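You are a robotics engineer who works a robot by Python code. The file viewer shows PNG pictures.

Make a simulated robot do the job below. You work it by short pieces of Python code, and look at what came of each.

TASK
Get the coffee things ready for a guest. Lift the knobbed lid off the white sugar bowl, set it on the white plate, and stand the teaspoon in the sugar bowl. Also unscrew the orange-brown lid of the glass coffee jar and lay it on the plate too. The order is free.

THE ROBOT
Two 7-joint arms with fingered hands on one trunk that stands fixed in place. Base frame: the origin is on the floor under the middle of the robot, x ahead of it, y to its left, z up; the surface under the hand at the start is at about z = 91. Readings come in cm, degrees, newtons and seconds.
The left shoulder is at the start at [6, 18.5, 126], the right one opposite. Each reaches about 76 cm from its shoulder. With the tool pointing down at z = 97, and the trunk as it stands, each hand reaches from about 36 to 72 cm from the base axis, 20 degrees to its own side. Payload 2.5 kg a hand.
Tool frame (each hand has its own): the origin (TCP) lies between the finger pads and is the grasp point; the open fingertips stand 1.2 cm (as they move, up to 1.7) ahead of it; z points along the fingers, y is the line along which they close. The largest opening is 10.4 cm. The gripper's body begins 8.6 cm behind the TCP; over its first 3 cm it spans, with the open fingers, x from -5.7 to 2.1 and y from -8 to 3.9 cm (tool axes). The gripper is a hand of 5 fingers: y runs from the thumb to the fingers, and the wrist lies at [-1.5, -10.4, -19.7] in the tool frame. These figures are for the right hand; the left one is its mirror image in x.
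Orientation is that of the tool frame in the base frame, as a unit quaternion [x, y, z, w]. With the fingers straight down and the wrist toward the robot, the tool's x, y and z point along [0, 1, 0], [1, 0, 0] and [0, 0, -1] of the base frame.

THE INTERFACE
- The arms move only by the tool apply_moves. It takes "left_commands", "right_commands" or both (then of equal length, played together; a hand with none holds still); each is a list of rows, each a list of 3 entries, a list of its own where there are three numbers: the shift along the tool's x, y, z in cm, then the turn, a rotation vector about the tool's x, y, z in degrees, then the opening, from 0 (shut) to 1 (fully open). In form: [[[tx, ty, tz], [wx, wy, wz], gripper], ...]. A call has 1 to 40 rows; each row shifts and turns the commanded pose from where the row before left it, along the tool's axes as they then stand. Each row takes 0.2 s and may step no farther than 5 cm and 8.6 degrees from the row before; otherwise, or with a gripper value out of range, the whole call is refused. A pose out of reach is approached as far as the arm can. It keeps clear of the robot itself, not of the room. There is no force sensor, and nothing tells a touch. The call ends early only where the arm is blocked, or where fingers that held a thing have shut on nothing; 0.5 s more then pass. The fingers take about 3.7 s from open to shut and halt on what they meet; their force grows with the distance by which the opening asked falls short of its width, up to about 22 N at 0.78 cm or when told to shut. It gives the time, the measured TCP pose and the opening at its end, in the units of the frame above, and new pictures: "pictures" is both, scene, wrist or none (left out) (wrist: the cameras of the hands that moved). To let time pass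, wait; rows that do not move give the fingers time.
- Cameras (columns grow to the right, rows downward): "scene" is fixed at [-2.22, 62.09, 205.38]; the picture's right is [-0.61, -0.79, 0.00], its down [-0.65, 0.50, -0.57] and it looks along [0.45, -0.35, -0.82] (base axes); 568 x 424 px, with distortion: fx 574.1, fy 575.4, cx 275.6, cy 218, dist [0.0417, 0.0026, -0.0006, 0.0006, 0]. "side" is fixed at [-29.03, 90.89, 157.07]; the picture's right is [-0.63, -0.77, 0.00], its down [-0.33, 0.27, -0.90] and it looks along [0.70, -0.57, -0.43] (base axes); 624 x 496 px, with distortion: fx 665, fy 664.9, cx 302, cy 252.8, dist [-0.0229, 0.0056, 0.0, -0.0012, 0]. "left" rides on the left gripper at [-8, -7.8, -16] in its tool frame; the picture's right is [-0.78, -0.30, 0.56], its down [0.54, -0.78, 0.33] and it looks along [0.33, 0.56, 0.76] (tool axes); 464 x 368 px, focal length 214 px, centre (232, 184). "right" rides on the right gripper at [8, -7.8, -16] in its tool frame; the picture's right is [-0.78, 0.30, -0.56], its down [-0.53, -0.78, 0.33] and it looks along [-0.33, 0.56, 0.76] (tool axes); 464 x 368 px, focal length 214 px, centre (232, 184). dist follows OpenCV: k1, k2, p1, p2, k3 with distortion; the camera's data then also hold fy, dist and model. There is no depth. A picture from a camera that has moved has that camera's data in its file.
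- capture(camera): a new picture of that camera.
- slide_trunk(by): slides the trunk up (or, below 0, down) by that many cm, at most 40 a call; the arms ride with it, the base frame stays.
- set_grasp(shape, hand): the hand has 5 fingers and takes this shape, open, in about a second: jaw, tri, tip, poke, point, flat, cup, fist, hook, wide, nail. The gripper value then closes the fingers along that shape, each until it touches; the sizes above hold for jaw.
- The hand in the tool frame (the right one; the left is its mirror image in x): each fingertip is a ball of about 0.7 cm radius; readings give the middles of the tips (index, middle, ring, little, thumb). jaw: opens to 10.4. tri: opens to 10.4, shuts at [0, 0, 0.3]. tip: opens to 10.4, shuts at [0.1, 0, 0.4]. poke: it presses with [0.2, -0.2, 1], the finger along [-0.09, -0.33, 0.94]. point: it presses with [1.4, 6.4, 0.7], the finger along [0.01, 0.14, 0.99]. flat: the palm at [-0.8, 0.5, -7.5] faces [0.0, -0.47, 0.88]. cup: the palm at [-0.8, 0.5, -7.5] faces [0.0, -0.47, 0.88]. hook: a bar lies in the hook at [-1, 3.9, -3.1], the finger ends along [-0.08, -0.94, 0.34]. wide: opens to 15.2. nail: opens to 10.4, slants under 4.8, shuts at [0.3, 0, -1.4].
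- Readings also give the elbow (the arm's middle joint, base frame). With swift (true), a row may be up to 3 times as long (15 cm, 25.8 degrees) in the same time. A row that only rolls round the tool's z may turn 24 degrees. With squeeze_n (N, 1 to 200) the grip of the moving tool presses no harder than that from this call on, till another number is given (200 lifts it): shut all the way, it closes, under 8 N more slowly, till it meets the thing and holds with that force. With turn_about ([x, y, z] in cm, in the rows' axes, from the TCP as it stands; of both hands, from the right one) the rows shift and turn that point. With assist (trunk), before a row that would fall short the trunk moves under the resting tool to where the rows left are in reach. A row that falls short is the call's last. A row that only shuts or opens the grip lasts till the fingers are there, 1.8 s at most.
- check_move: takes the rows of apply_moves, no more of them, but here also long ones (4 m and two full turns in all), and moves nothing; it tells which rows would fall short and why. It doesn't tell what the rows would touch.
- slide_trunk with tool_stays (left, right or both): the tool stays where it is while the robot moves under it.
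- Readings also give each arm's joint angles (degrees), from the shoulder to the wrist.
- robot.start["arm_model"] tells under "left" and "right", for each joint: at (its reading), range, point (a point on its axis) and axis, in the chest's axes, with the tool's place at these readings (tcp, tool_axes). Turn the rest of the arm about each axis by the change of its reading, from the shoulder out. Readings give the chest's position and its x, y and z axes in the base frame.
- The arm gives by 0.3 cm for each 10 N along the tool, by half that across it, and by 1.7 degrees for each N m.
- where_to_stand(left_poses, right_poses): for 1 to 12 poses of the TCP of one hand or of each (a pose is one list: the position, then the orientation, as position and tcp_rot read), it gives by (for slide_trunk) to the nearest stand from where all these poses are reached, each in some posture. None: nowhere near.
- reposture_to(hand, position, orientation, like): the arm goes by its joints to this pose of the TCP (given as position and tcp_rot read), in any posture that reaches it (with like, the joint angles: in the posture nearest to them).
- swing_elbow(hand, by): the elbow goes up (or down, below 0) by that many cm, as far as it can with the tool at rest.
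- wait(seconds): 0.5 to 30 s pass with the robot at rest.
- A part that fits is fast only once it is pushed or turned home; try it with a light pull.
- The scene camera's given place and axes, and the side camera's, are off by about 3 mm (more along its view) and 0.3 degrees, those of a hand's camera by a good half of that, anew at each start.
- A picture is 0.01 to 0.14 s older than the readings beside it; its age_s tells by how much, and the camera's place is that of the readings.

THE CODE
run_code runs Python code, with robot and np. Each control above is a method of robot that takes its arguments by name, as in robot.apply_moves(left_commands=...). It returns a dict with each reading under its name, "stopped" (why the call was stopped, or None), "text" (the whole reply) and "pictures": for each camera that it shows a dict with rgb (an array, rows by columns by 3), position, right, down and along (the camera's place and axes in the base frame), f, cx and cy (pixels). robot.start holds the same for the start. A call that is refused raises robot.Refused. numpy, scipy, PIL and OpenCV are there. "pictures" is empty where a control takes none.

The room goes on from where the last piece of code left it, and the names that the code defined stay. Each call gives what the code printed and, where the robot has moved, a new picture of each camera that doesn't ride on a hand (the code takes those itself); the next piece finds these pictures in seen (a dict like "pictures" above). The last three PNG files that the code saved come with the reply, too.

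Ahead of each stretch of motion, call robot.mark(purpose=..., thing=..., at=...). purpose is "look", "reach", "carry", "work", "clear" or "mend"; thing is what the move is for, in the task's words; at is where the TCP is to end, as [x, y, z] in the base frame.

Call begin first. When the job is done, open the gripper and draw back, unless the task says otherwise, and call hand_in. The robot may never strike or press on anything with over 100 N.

Request:
begin()

```text
The code runs in /workdir/runs/start0.
clock: 0.0
left_position: [32.53, 39.09, 126.42]
left_tcp_rot: [0.707, 0.707, 0.0, 0.001]
left_grip_width: 10.35
left_shape: jaw
left_fingertips: [[-0.57, 5.81, 0.3], [1.12, 5.78, 0.45], [2.8, 5.97, 0.03], [4.27, 5.76, -1.9], [0.03, -5.9, 0.21]]
left_joint angles: [-1.3, 85.2, 55.0, 109.2, 91.9, -106.9, 16.0]
left_elbow: [6.89, 45.84, 125.1]
right_position: [43.6, 7.23, 126.7]
right_tcp_rot: [0.708, 0.706, 0.0, -0.001]
right_grip_width: 10.37
right_shape: jaw
right_fingertips: [[0.63, 5.81, 0.27], [-1.12, 5.88, 0.43], [-2.83, 5.83, -0.03], [-4.3, 5.63, -1.89], [0.02, -5.94, 0.21]]
right_joint angles: [121.1, 6.1, -83.1, 85.3, -96.4, 95.8, -101.4]
right_elbow: [29.06, -19.4, 140.23]
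trunk travel left (down, up): [-65.5, 28.5]
chest position: [-0.04, 0.03, 126.02]
chest axes: [[1.0, 0.0, 0.0], [0.0, 1.0, 0.0], [0.0, 0.0, 1.0]]
at 0 s; pictures: scene, side
```

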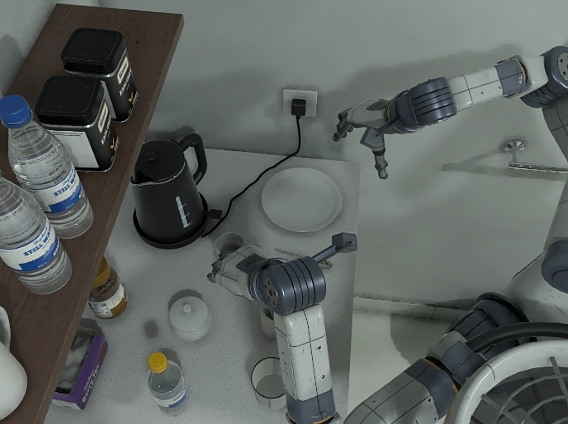

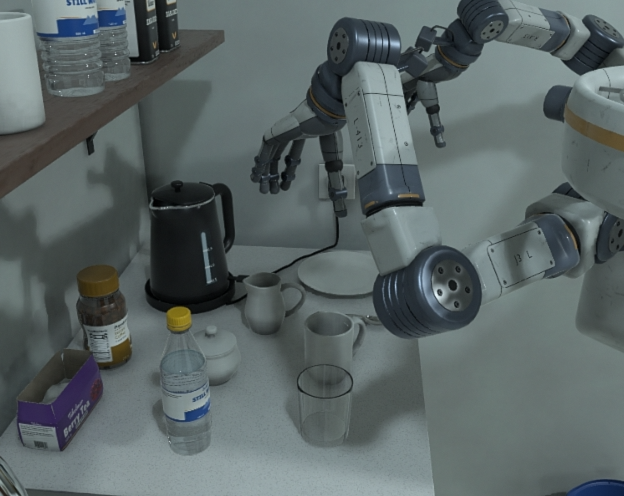

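```python
from PIL import Image
import json
print({k:v for k,v in robot.start.items() if k not in ('pictures','text')})
P0={}
for c in ['scene','side','left','right']:
    r=robot.capture(camera=c)
    P0[c]=r['pictures'][c]
    print(c,{k:v for k,v in P0[c].items() if k!='rgb'})
def save(p,name,s=2,box=None):
    im=Image.fromarray(np.asarray(p['rgb']).astype(np.uint8))
    if box: im=im.crop(box)
    im.resize((int(im.width*s),int(im.height*s)),Image.BICUBIC).save(name)
save(P0['left'],'l.png');save(P0['right'],'r.png');save(P0['scene'],'sc.png',2.5)
```

```text
{'stopped': None, 'clock': 0.0, 'left_position': [32.53, 39.09, 126.42], 'left_tcp_rot': [0.707, 0.707, 0.0, 0.001], 'left_grip_width': 10.35, 'left_shape': 'jaw', 'left_fingertips': [[-0.57, 5.81, 0.3], [1.12, 5.78, 0.45], [2.8, 5.97, 0.03], [4.27, 5.76, -1.9], [0.03, -5.9, 0.21]], 'left_joint angles': [-1.3, 85.2, 55.0, 109.2, 91.9, -106.9, 16.0], 'left_elbow': [6.89, 45.84, 125.1], 'right_position': [43.6, 7.23, 126.7], 'right_tcp_rot': [0.708, 0.706, 0.0, -0.001], 'right_grip_width': 10.37, 'right_shape': 'jaw', 'right_fingertips': [[0.63, 5.81, 0.27], [-1.12, 5.88, 0.43], [-2.83, 5.83, -0.03], [-4.3, 5.63, -1.89], [0.02, -5.94, 0.21]], 'right_joint angles': [121.1, 6.1, -83.1, 85.3, -96.4, 95.8, -101.4], 'right_elbow': [29.06, -19.4, 140.23], 'trunk travel left (down, up)': [-65.5, 28.5], 'chest position': [-0.04, 0.03, 126.02], 'chest axes': [[1.0, 0.0, 0.0], [0.0, 1.0, 0.0], [0.0, 0.0, 1.0]], 'arm_model': {'left': {'at': [-1.31, 85.18, 55.05, 109.25, 91.93, -106.93, 15.97], 'range': [[-66.0, 170.0], [-23.0, 147.0], [-147.0, 147.0], [2.0, 144.0], [-164.0, 164.0], [-115.0, 115.0], [-172.0, 172.0]], 'point': [[6.0, 12.62, 0.0], [6.0, 18.5, 0.0], [5.98, 26.57, -0.68], [7.13, 45.54, -0.66], [12.17, 45.28, 6.25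], [22.05, 40.62, 20.15], [25.36, 40.62, 15.76]], 'axis': [[0.0, -1.0, 0.0], [0.9997, 0.0, -0.0229], [0.0019, -0.9965, 0.084], [0.8064, -0.0481, -0.5895], [-0.559, 0.2635, -0.7862], [-0.2203, -0.9613, -0.1656], [-0.6019, 0.0004, 0.7985]], 'slides': [False, False, False, False, False, False, False], 'tcp': [32.5, 39.11, 0.43], 'tool_axes': [[0.0006, 1.0, 0.0], [1.0, -0.0006, 0.0001], [0.0001, 0.0, -1.0]]}, 'right': {'at': [121.06, 6.07, -83.06, 85.35, -96.44, 95.77, -101.37], 'range': [[-66.0, 170.0], [-23.0, 147.0], [-147.0, 147.0], [2.0, 144.0], [-164.0, 164.0], [-115.0, 115.0], [-172.0, 172.0]], 'point': [[6.0, -12.62, 0.0], [6.0, -18.5, 0.0], [12.9, -19.36, 4.16], [29.05, -19.38, 14.17], [31.55, -11.64, 16.82], [33.26, 5.6, 20.33], [36.57, 5.6, 15.94]], 'axis': [[0.0, -1.0, 0.0], [0.516, 0.0, -0.8566], [0.8518, -0.1058, 0.5131], [-0.5231, -0.1201, 0.8437], [0.0966, 0.9753, 0.1988], [-0.7827, 0.1978, -0.5901], [0.602, 0.0, -0.7985]], 'slides': [False, False, False, False, False, False, False], 'tcp': [43.71, 7.11, 0.61], 'tool_axes': [[0.0006, 1.0, 0.0005], [1.0, -0.0006, 0.0002], [0.0002, 0.0005, -1.0]]}}}
scene {'position': array([ -2.22,  62.09, 205.38]), 'right': array([-0.6112, -0.7915,  0.    ]), 'down': array([-0.6502,  0.5021, -0.5702]), 'along': array([ 0.4513, -0.3485, -0.8215]), 'f': 574.1, 'cx': 275.6, 'cy': 218.0, 'fy': 575.4, 'dist': array([ 0.0417,  0.0026, -0.0006,  0.0006,  0.    ]), 'model': 'radial', 'age_s': 0.053}
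side {'position': array([-29.03,  90.89, 157.07]), 'right': array([-0.6336, -0.7736,  0.    ]), 'down': array([-0.3339,  0.2735, -0.9021]), 'along': array([ 0.6979, -0.5716, -0.4316]), 'f': 665.0, 'cx': 302.0, 'cy': 252.8, 'fy': 664.9, 'dist': array([-0.0229,  0.0056,  0.    , -0.0012,  0.    ]), 'model': 'radial', 'age_s': 0.072}
left {'position': array([ 24.64,  31.21, 142.45]), 'right': array([-0.2945, -0.7776, -0.5555]), 'down': array([-0.7774,  0.533 , -0.3339]), 'along': array([ 0.5558,  0.3335, -0.7615]), 'f': 213.6, 'cx': 232.0, 'cy': 184.0, 'age_s': 0.026}
right {'position': array([ 35.97,  15.09, 142.8 ]), 'right': array([ 0.2954, -0.7766,  0.5564]), 'down': array([-0.7773, -0.534 , -0.3326]), 'along': array([ 0.5554, -0.3342, -0.7615]), 'f': 213.6, 'cx': 232.0, 'cy': 184.0, 'age_s': 0.037}
at 0 s; pictures: l.png, r.png, sc.png
```

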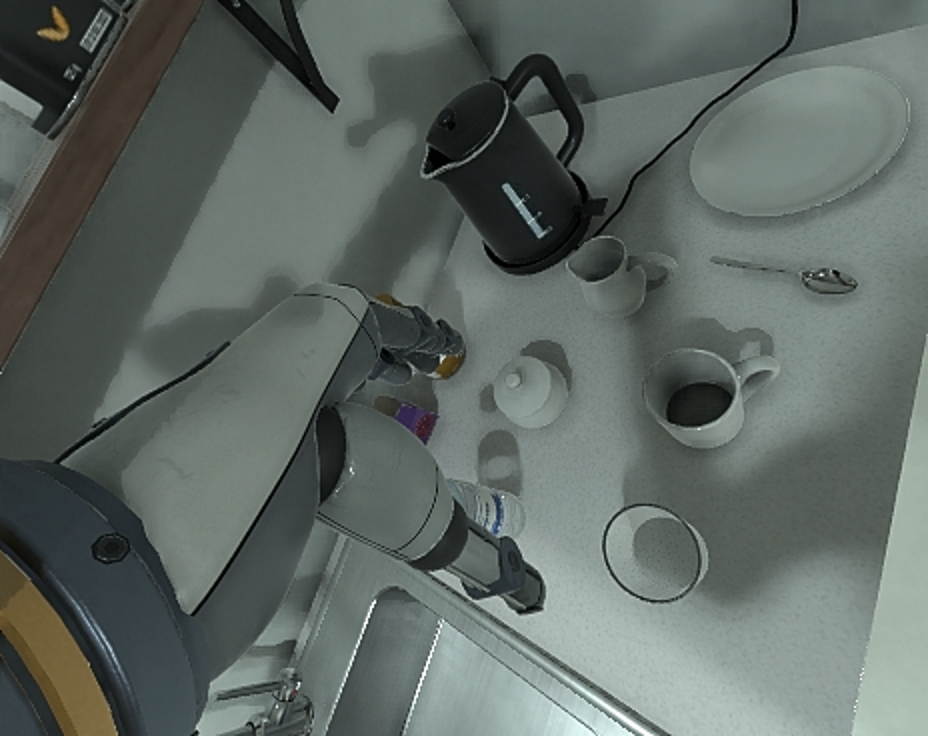

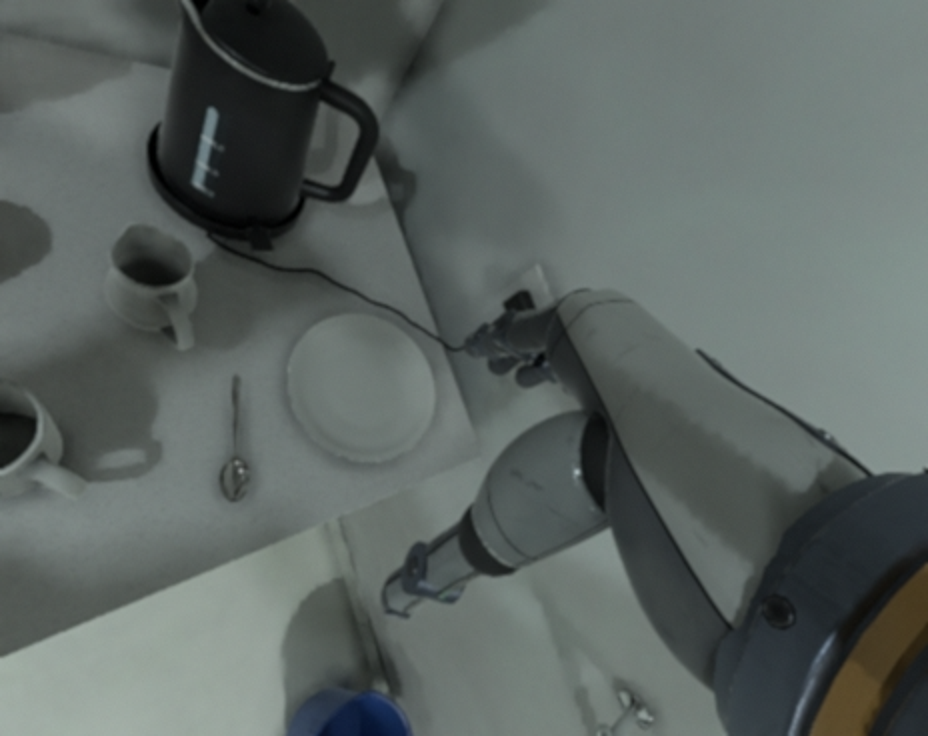

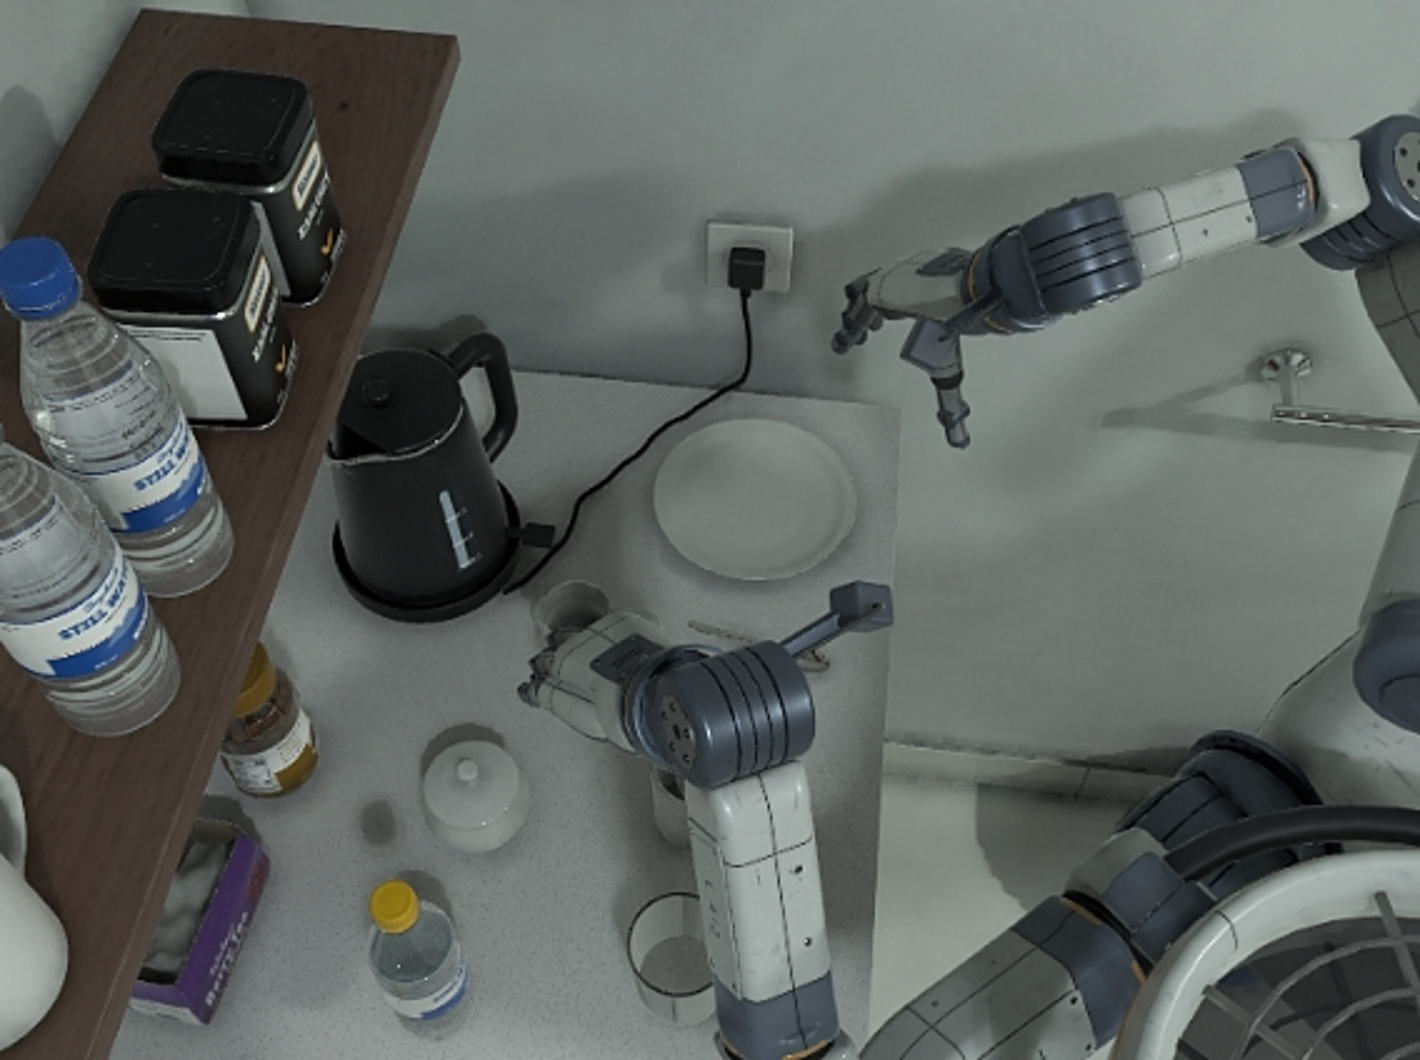

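```python
import cv2
from scipy.spatial.transform import Rotation as Rot
from PIL import ImageDraw
def Kmat(p): return np.array([[p['f'],0,p['cx']],[0,p.get('fy',p['f']),p['cy']],[0,0,1.]])
def dist(p): return np.array(p.get('dist',np.zeros(5)),float)
def Rc(p): return np.array([p['right'],p['down'],p['along']],float)
def ray(p,uv):
    n=cv2.undistortPoints(np.array([[uv]],float),Kmat(p),dist(p))[0,0]
    d=Rc(p).T@np.array([n[0],n[1],1.]); return np.array(p['position'],float),d/np.linalg.norm(d)
def proj(p,X):
    X=np.atleast_2d(np.array(X,float)); Y=(X-p['position'])@Rc(p).T
    return cv2.projectPoints(Y,np.zeros(3),np.zeros(3),Kmat(p),dist(p))[0][:,0,:]
def onz(p,uv,z):
    o,d=ray(p,uv); return o+d*(z-o[2])/d[2]
def tri(*obs):
    A=np.zeros((3,3));b=np.zeros(3);rs=[]
    for p,uv in obs:
        o,d=ray(p,uv);M=np.eye(3)-np.outer(d,d);A+=M;b+=M@o;rs.append((o,M))
    X=np.linalg.solve(A,b); return X.round(2),[round(float(np.linalg.norm(M@(X-o))),2) for o,M in rs]
def crop(p,name,box,s=6,pts=None,lines=None,gain=1.0,step=10):
    a=np.clip(np.asarray(p['rgb']).astype(float)*gain,0,255).astype(np.uint8)
    im=Image.fromarray(a).crop(box); im=im.resize((im.width*s,im.height*s),Image.BICUBIC)
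    d=ImageDraw.Draw(im)
    T=lambda q:((q[0]+.5-box[0])*s,(q[1]+.5-box[1])*s)
    for x in range((box[0]//step+1)*step,box[2],step):
        X=T((x,0))[0]; d.line([(X,0),(X,6)],fill=(255,255,0)); d.text((X-8,7),str(x),fill=(255,255,0))
    for y in range((box[1]//step+1)*step,box[3],step):
        Y=T((0,y))[1]; d.line([(0,Y),(6,Y)],fill=(255,255,0)); d.text((8,Y-5),str(y),fill=(255,255,0))
    if pts is not None:
        for q in proj(p,pts):
            X,Y=T(q); d.ellipse([X-2,Y-2,X+2,Y+2],outline=(255,0,0))
    if lines is not None:
        for L in lines:
            d.line([T(q) for q in proj(p,L)],fill=(255,0,0))
    if name: im.save(name)
    return im
def circ(c,r,n=48):
    t=np.linspace(0,2*np.pi,n); return np.array(c,float)+np.c_[r*np.cos(t),r*np.sin(t),0*t]
crop(P0['side'],'a.png',(0,230,270,470),4,gain=1.4,step=20)
crop(P0['scene'],'b.png',(40,230,260,424),5,gain=1.4,step=20)
crop(P0['left'],'c.png',(180,80,464,310),4,gain=1.4,step=20)
```

```text
at 0 s; pictures: a.png, b.png, c.png
```

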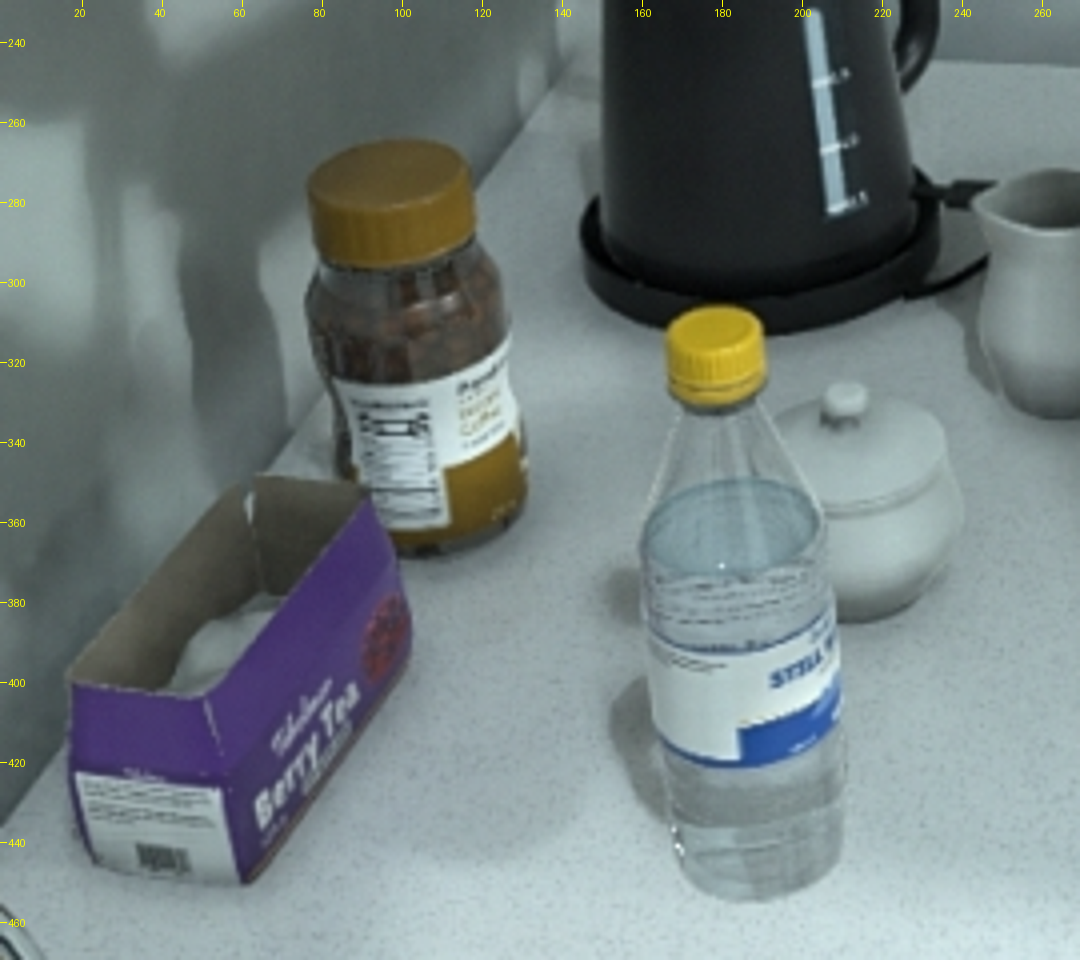

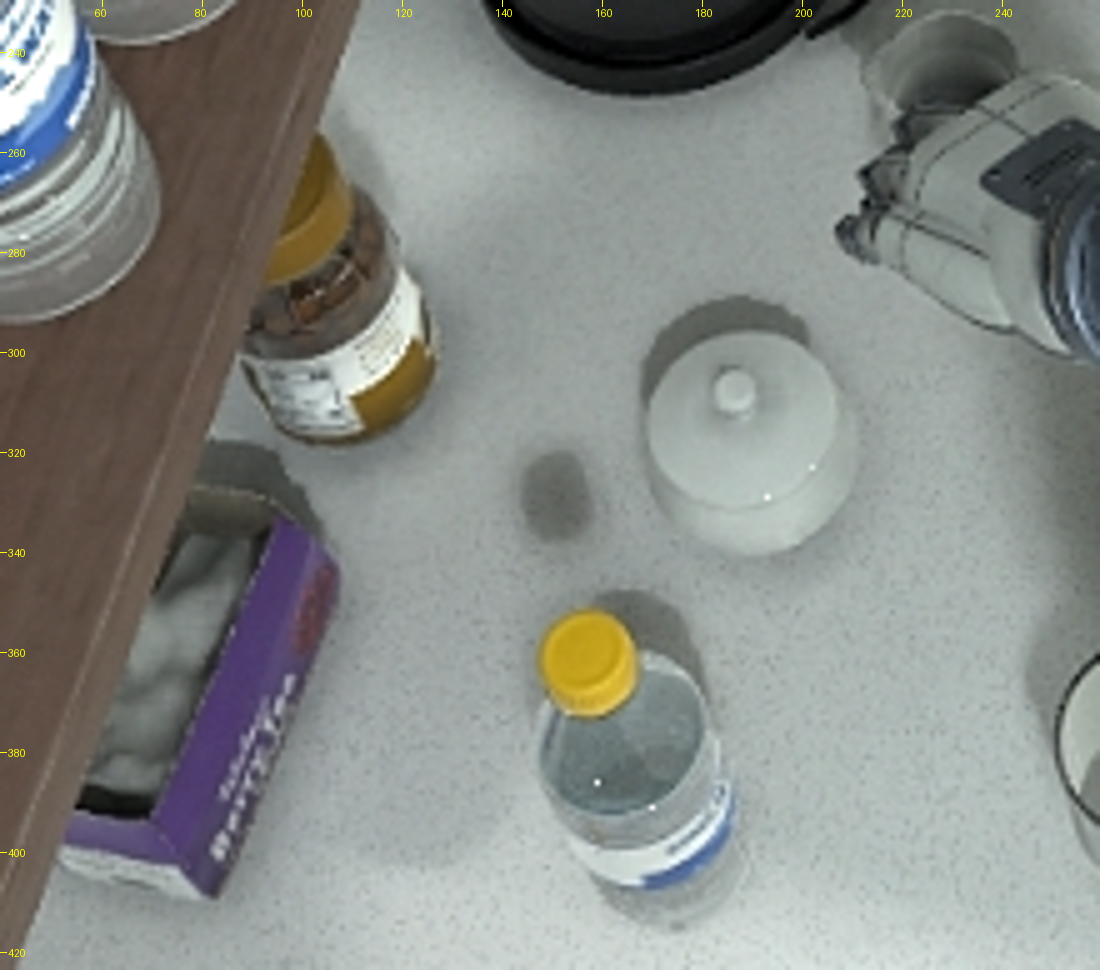

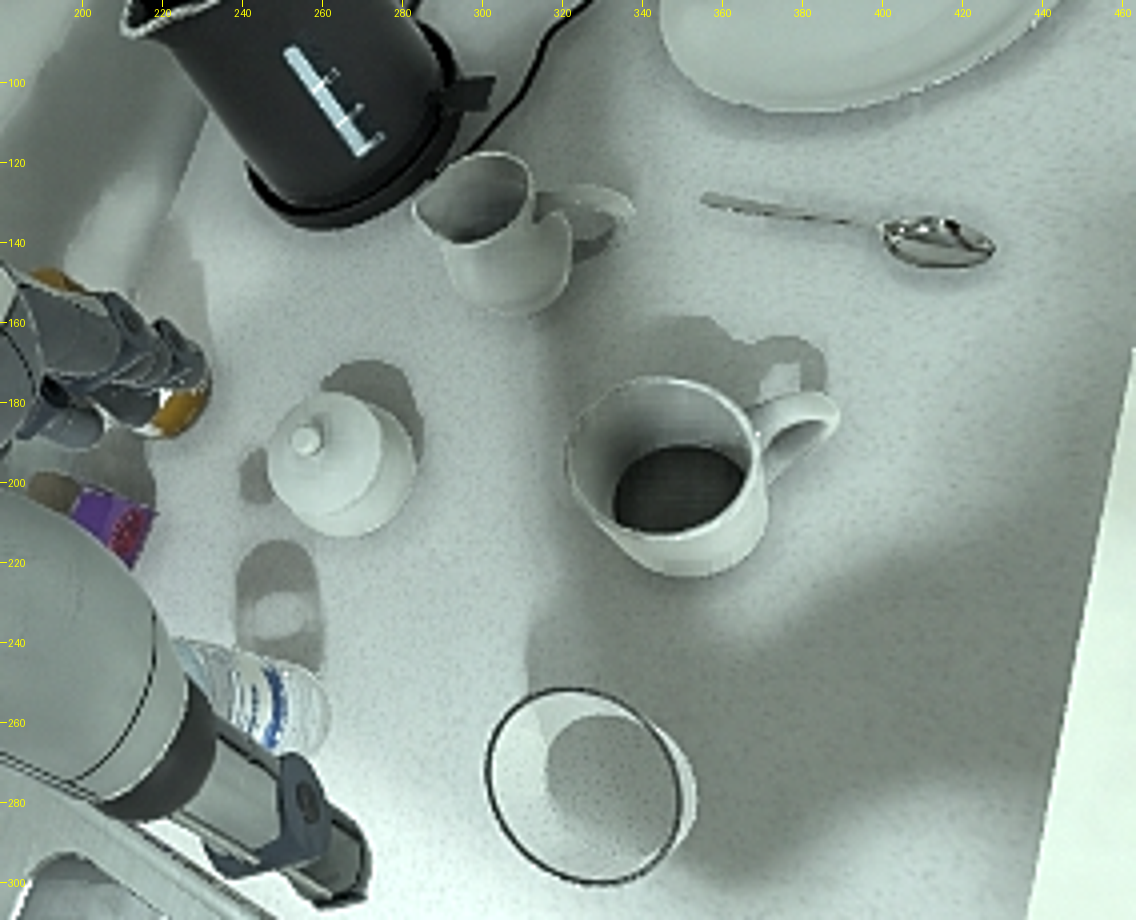

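```python
S,D,L,R=P0['scene'],P0['side'],P0['left'],P0['right']
print('knob',tri((S,(186.3,307.5)),(D,(210.6,329.3)),(L,(256,189.3))))
print('bottlecap top',tri((S,(156,360)),(D,(178,311.5))))
print('spoon handle end',tri((S,(275.3,249.3)),(L,(355,129.2)),(R,(118,187))))
print('spoon tip',tri((L,(428,141.5)),(R,(116.5,250.3))))
print('kettle knob',tri((S,(150,156)),(D,(177,184)),(L,(223,59))))
print('table corner',tri((S,(360,163)),(R,(239.5,228))))
print('shelf corner', tri((S,(183,14)),(D,(224,30))))
print('shelf corner back', tri((S,(57,4)),(D,(176,30))))
for n,p,uv in [('tbl edge',S,(360,163)),('tbl edge',S,(348,415)),('tbl back',S,(208,148)),('wall',D,(142,245)),('wall',D,(0,436)),('wall',D,(66,348)),('plate',S,(302,199)),('plate',R,(181,194)),('box',D,(61,450)),('box',D,(23,445)),('box',D,(102,392)),('box',S,(82,409)),('box',S,(107,347))]:
    print(n,onz(p,uv,91).round(1))
crop(R,'a.png',(80,140,250,270),6,gain=1.6)
crop(L,'b.png',(340,110,440,160),10,gain=1.4)
crop(D,'c.png',(230,230,450,460),4,gain=1.4,step=20)
```

```text
knob (array([ 49.97,  44.74, 100.04]), [0.62, 0.33, 0.45])
bottlecap top (array([ 37.84,  56.43, 113.51]), [0.17, 0.17])
spoon handle end (array([54.6 , 18.55, 90.67]), [0.77, 0.54, 0.33])
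spoon tip (array([42.38, 11.71, 94.04]), [0.06, 0.06])
kettle knob (array([ 76.17,  34.43, 114.99]), [0.5, 0.37, 0.49])
table corner (array([ 66.88, -21.17,  80.64]), [0.22, 0.22])
shelf corner (array([ 78.15,  21.22, 141.43]), [0.24, 0.24])
shelf corner back (array([ 82.27,  35.23, 144.69]), [5.98, 5.98])
tbl edge [ 60.9 -14.3  91. ]
tbl edge [15.  30.9 91. ]
tbl back [89.3 14.  91. ]
wall [105.   29.9  91. ]
wall [57.7 77.  91. ]
wall [74.  60.6 91. ]
plate [61.1  4.9 91. ]
plate [61.5  5.2 91. ]
box [49.2 71.2 91. ]
box [53.6 75.  91. ]
box [58.1 61.  91. ]
box [47.8 71.3 91. ]
box [56.2 61.5 91. ]
at 0 s; pictures: a.png, b.png, c.png
```

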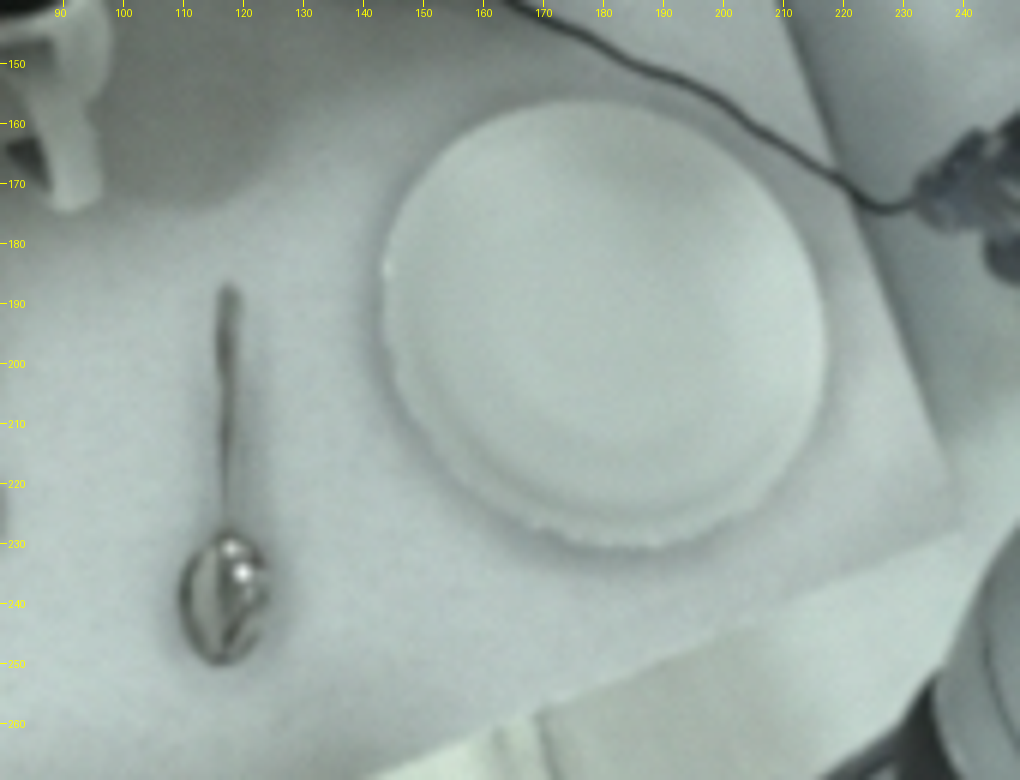

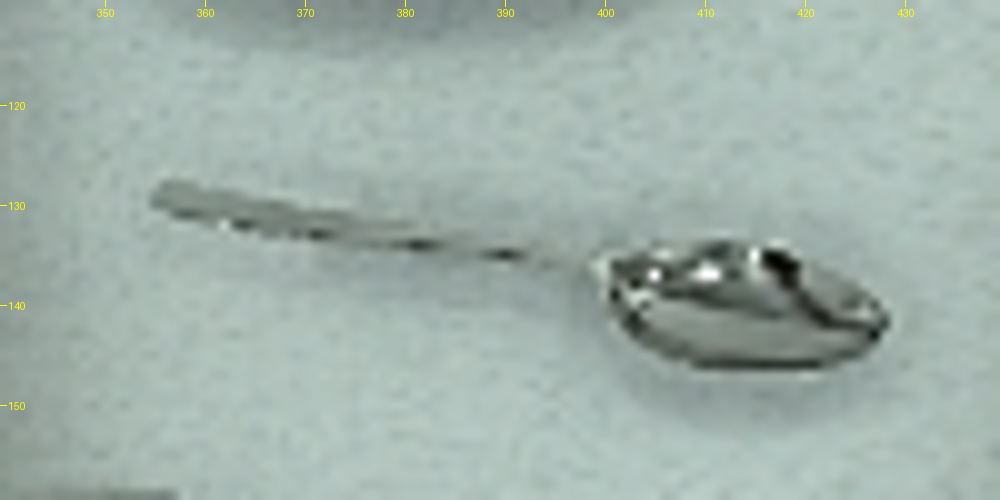

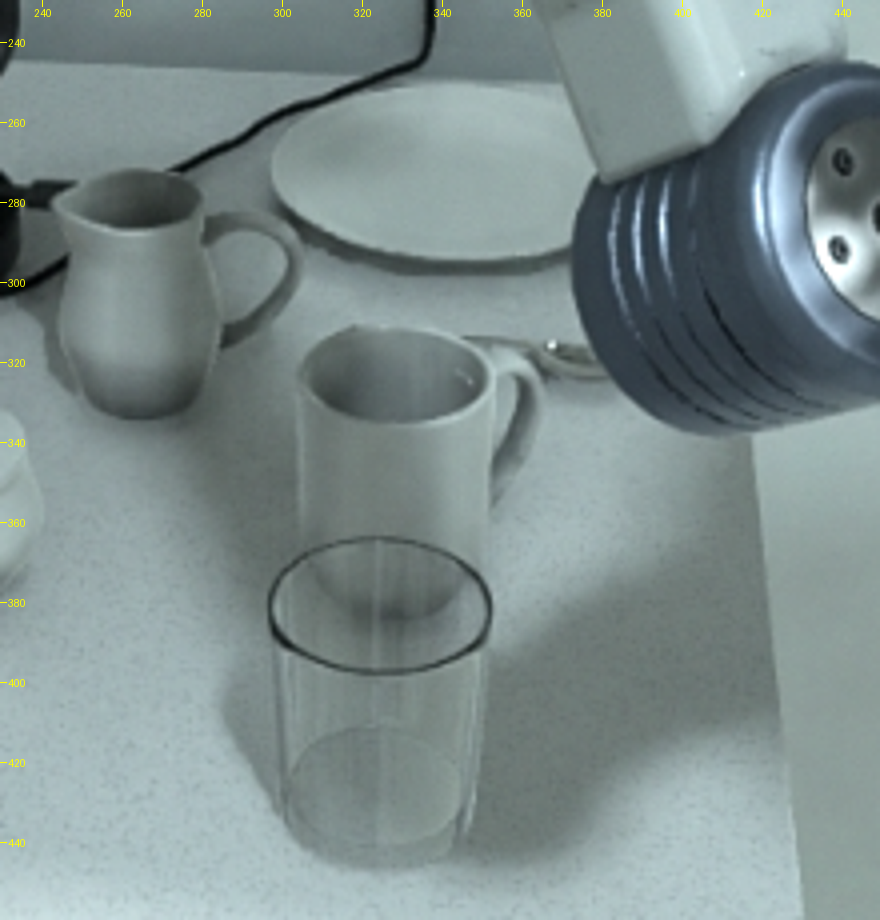

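```python
def RofQ(q): return Rot.from_quat(q).as_matrix()
st=robot.start
def tipsW(st,h): return np.array(st[h+'_position'])+np.array(st[h+'_fingertips'])@RofQ(st[h+'_tcp_rot']).T
tp=np.r_[tipsW(st,'left'),tipsW(st,'right')]
def hcat(ims,name):
    W=sum(i.width for i in ims);H=max(i.height for i in ims);o=Image.new('RGB',(W,H));x=0
    for i in ims:o.paste(i,(x,0));x+=i.width
    o.save(name)
hcat([crop(D,None,(60,255,145,375),8,gain=1.6),crop(S,None,(70,245,140,360),8,gain=1.6)],'a.png')
crop(D,'b.png',(240,20,470,230),5,pts=tp,gain=1.6,step=20)
crop(S,'c.png',(195,70,460,320),4,pts=tp,gain=1.4,step=20)
```

```text
at 0 s; pictures: a.png, b.png, c.png
```

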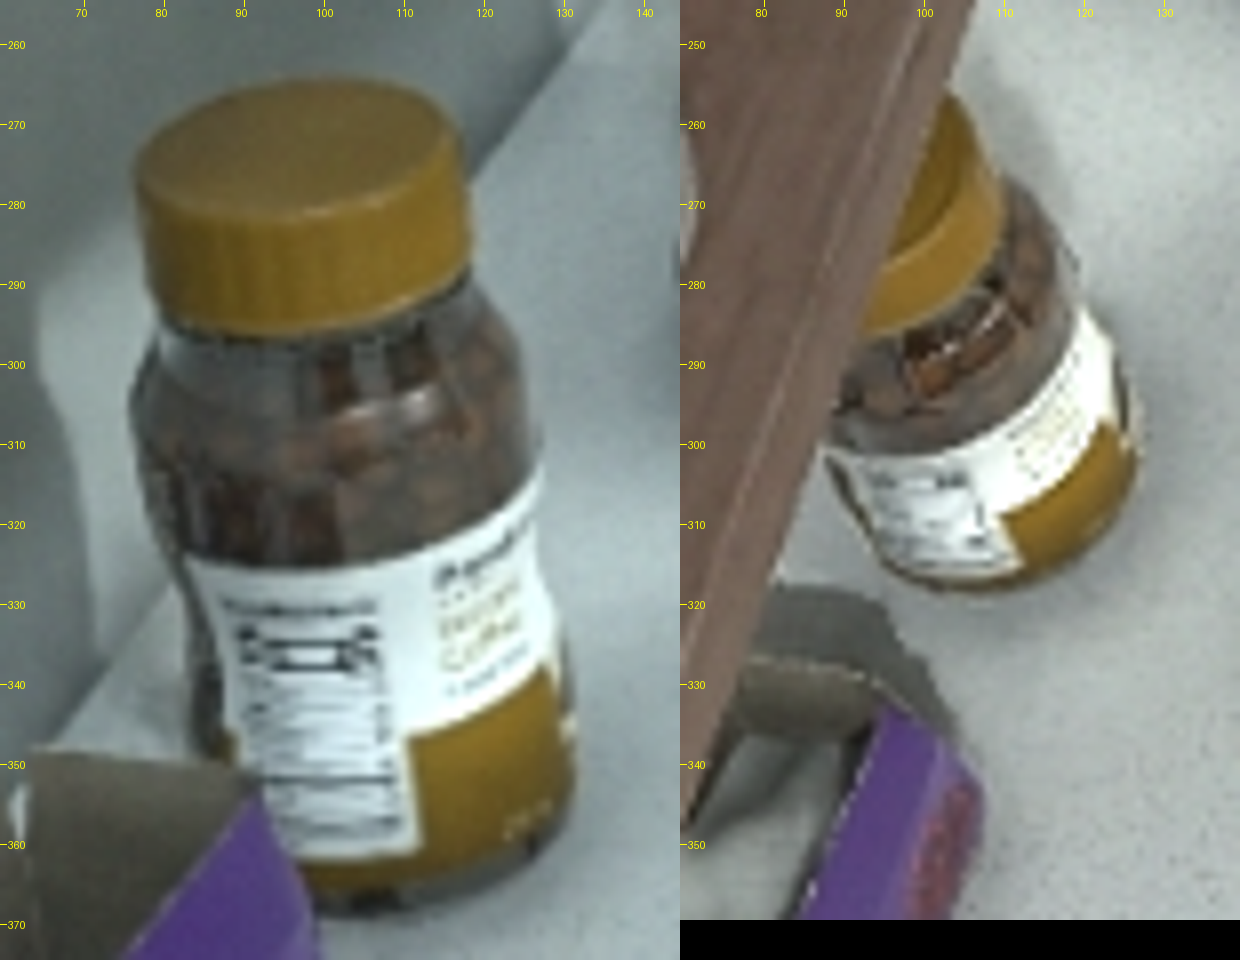

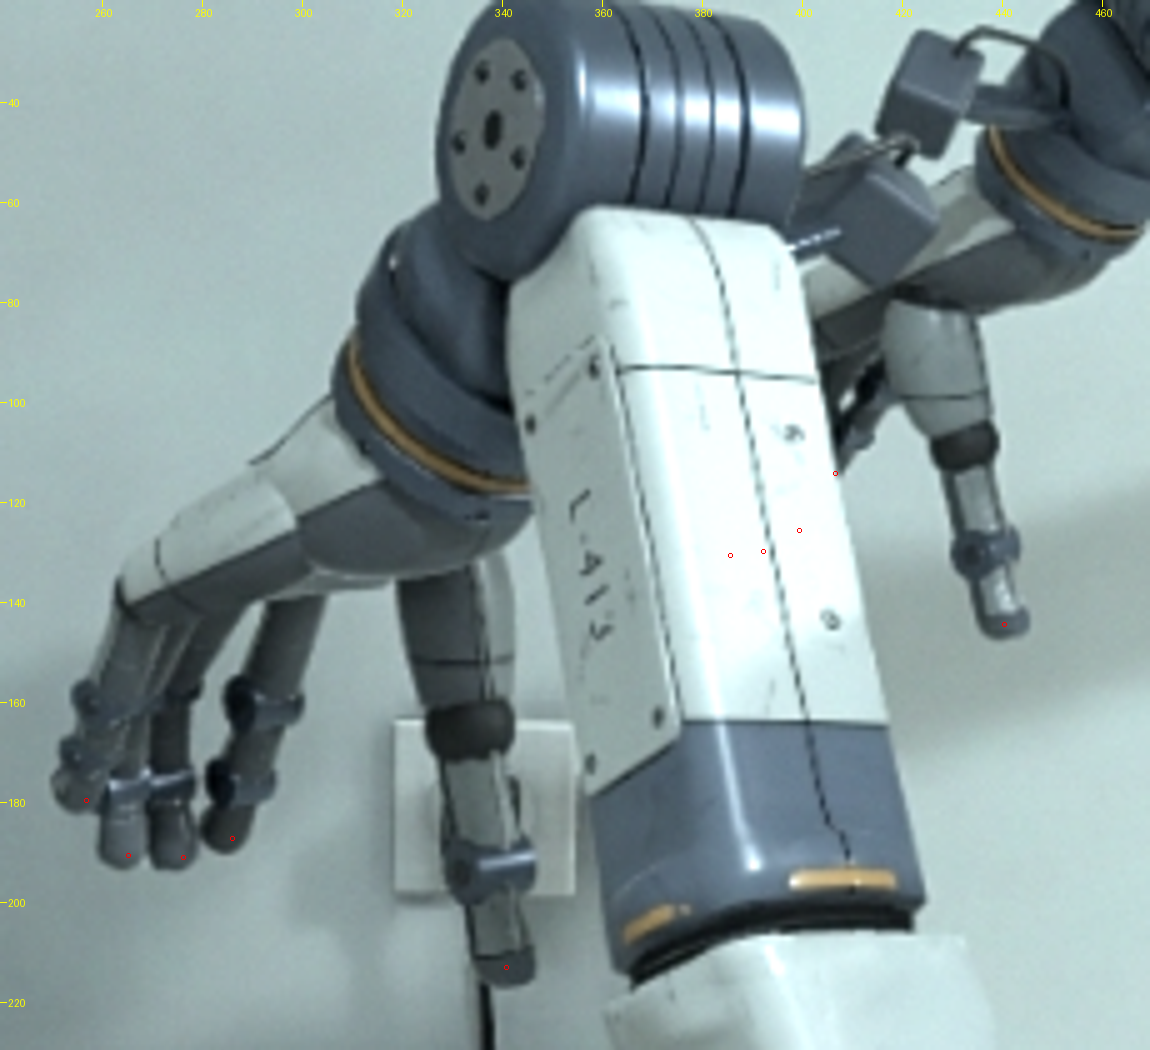

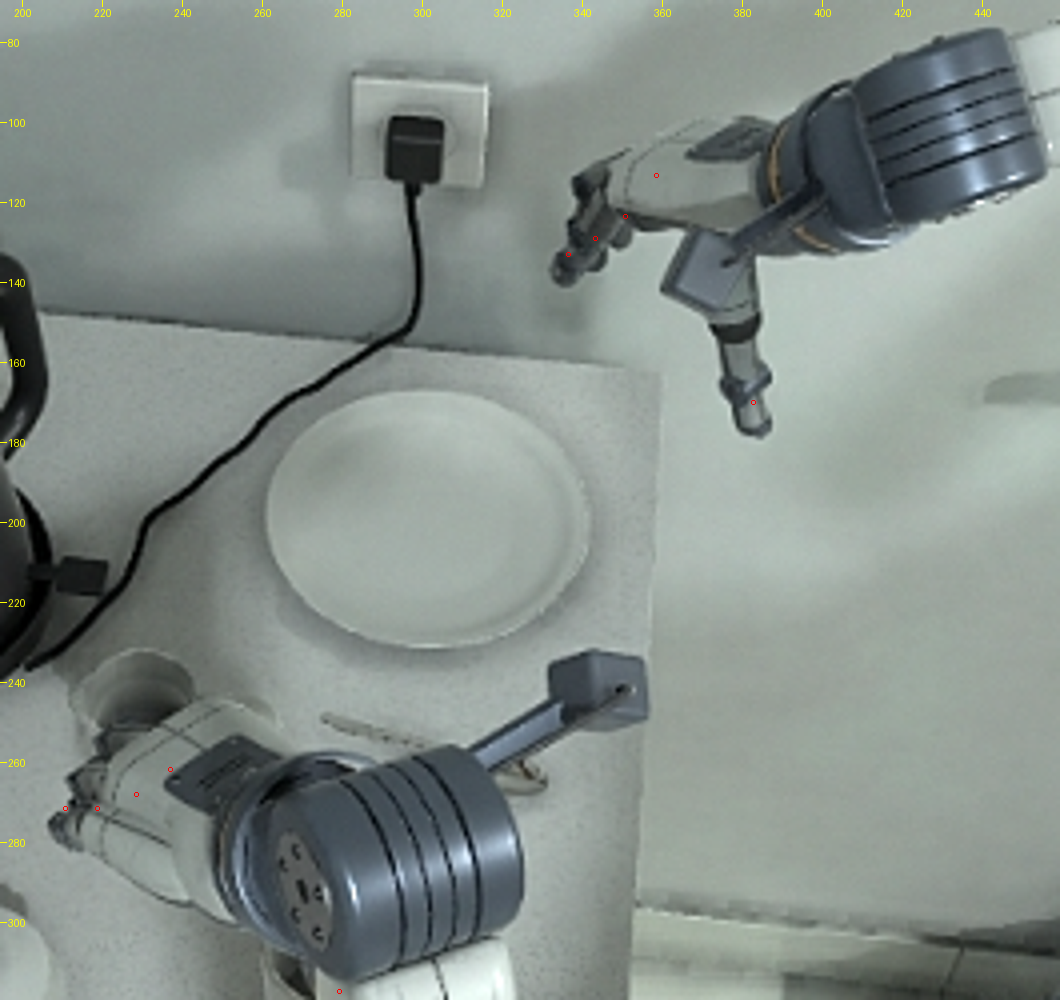

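```python
hcat([crop(L,None,(235,165,295,225),8,gain=1.5),crop(S,None,(160,285,220,345),8,gain=1.5),crop(D,None,(180,318,248,390),7,gain=1.6)],'a.png')
hcat([crop(L,None,(335,20,464,120),5,gain=1.5),crop(L,None,(180,135,290,320),5,gain=1.5,pts=tp)],'b.png')
hcat([crop(R,None,(0,95,110,260),5,gain=1.6),crop(R,None,(175,125,295,320),5,gain=1.6,pts=tp)],'c.png')
```

```text
at 0 s; pictures: a.png, b.png, c.png
```

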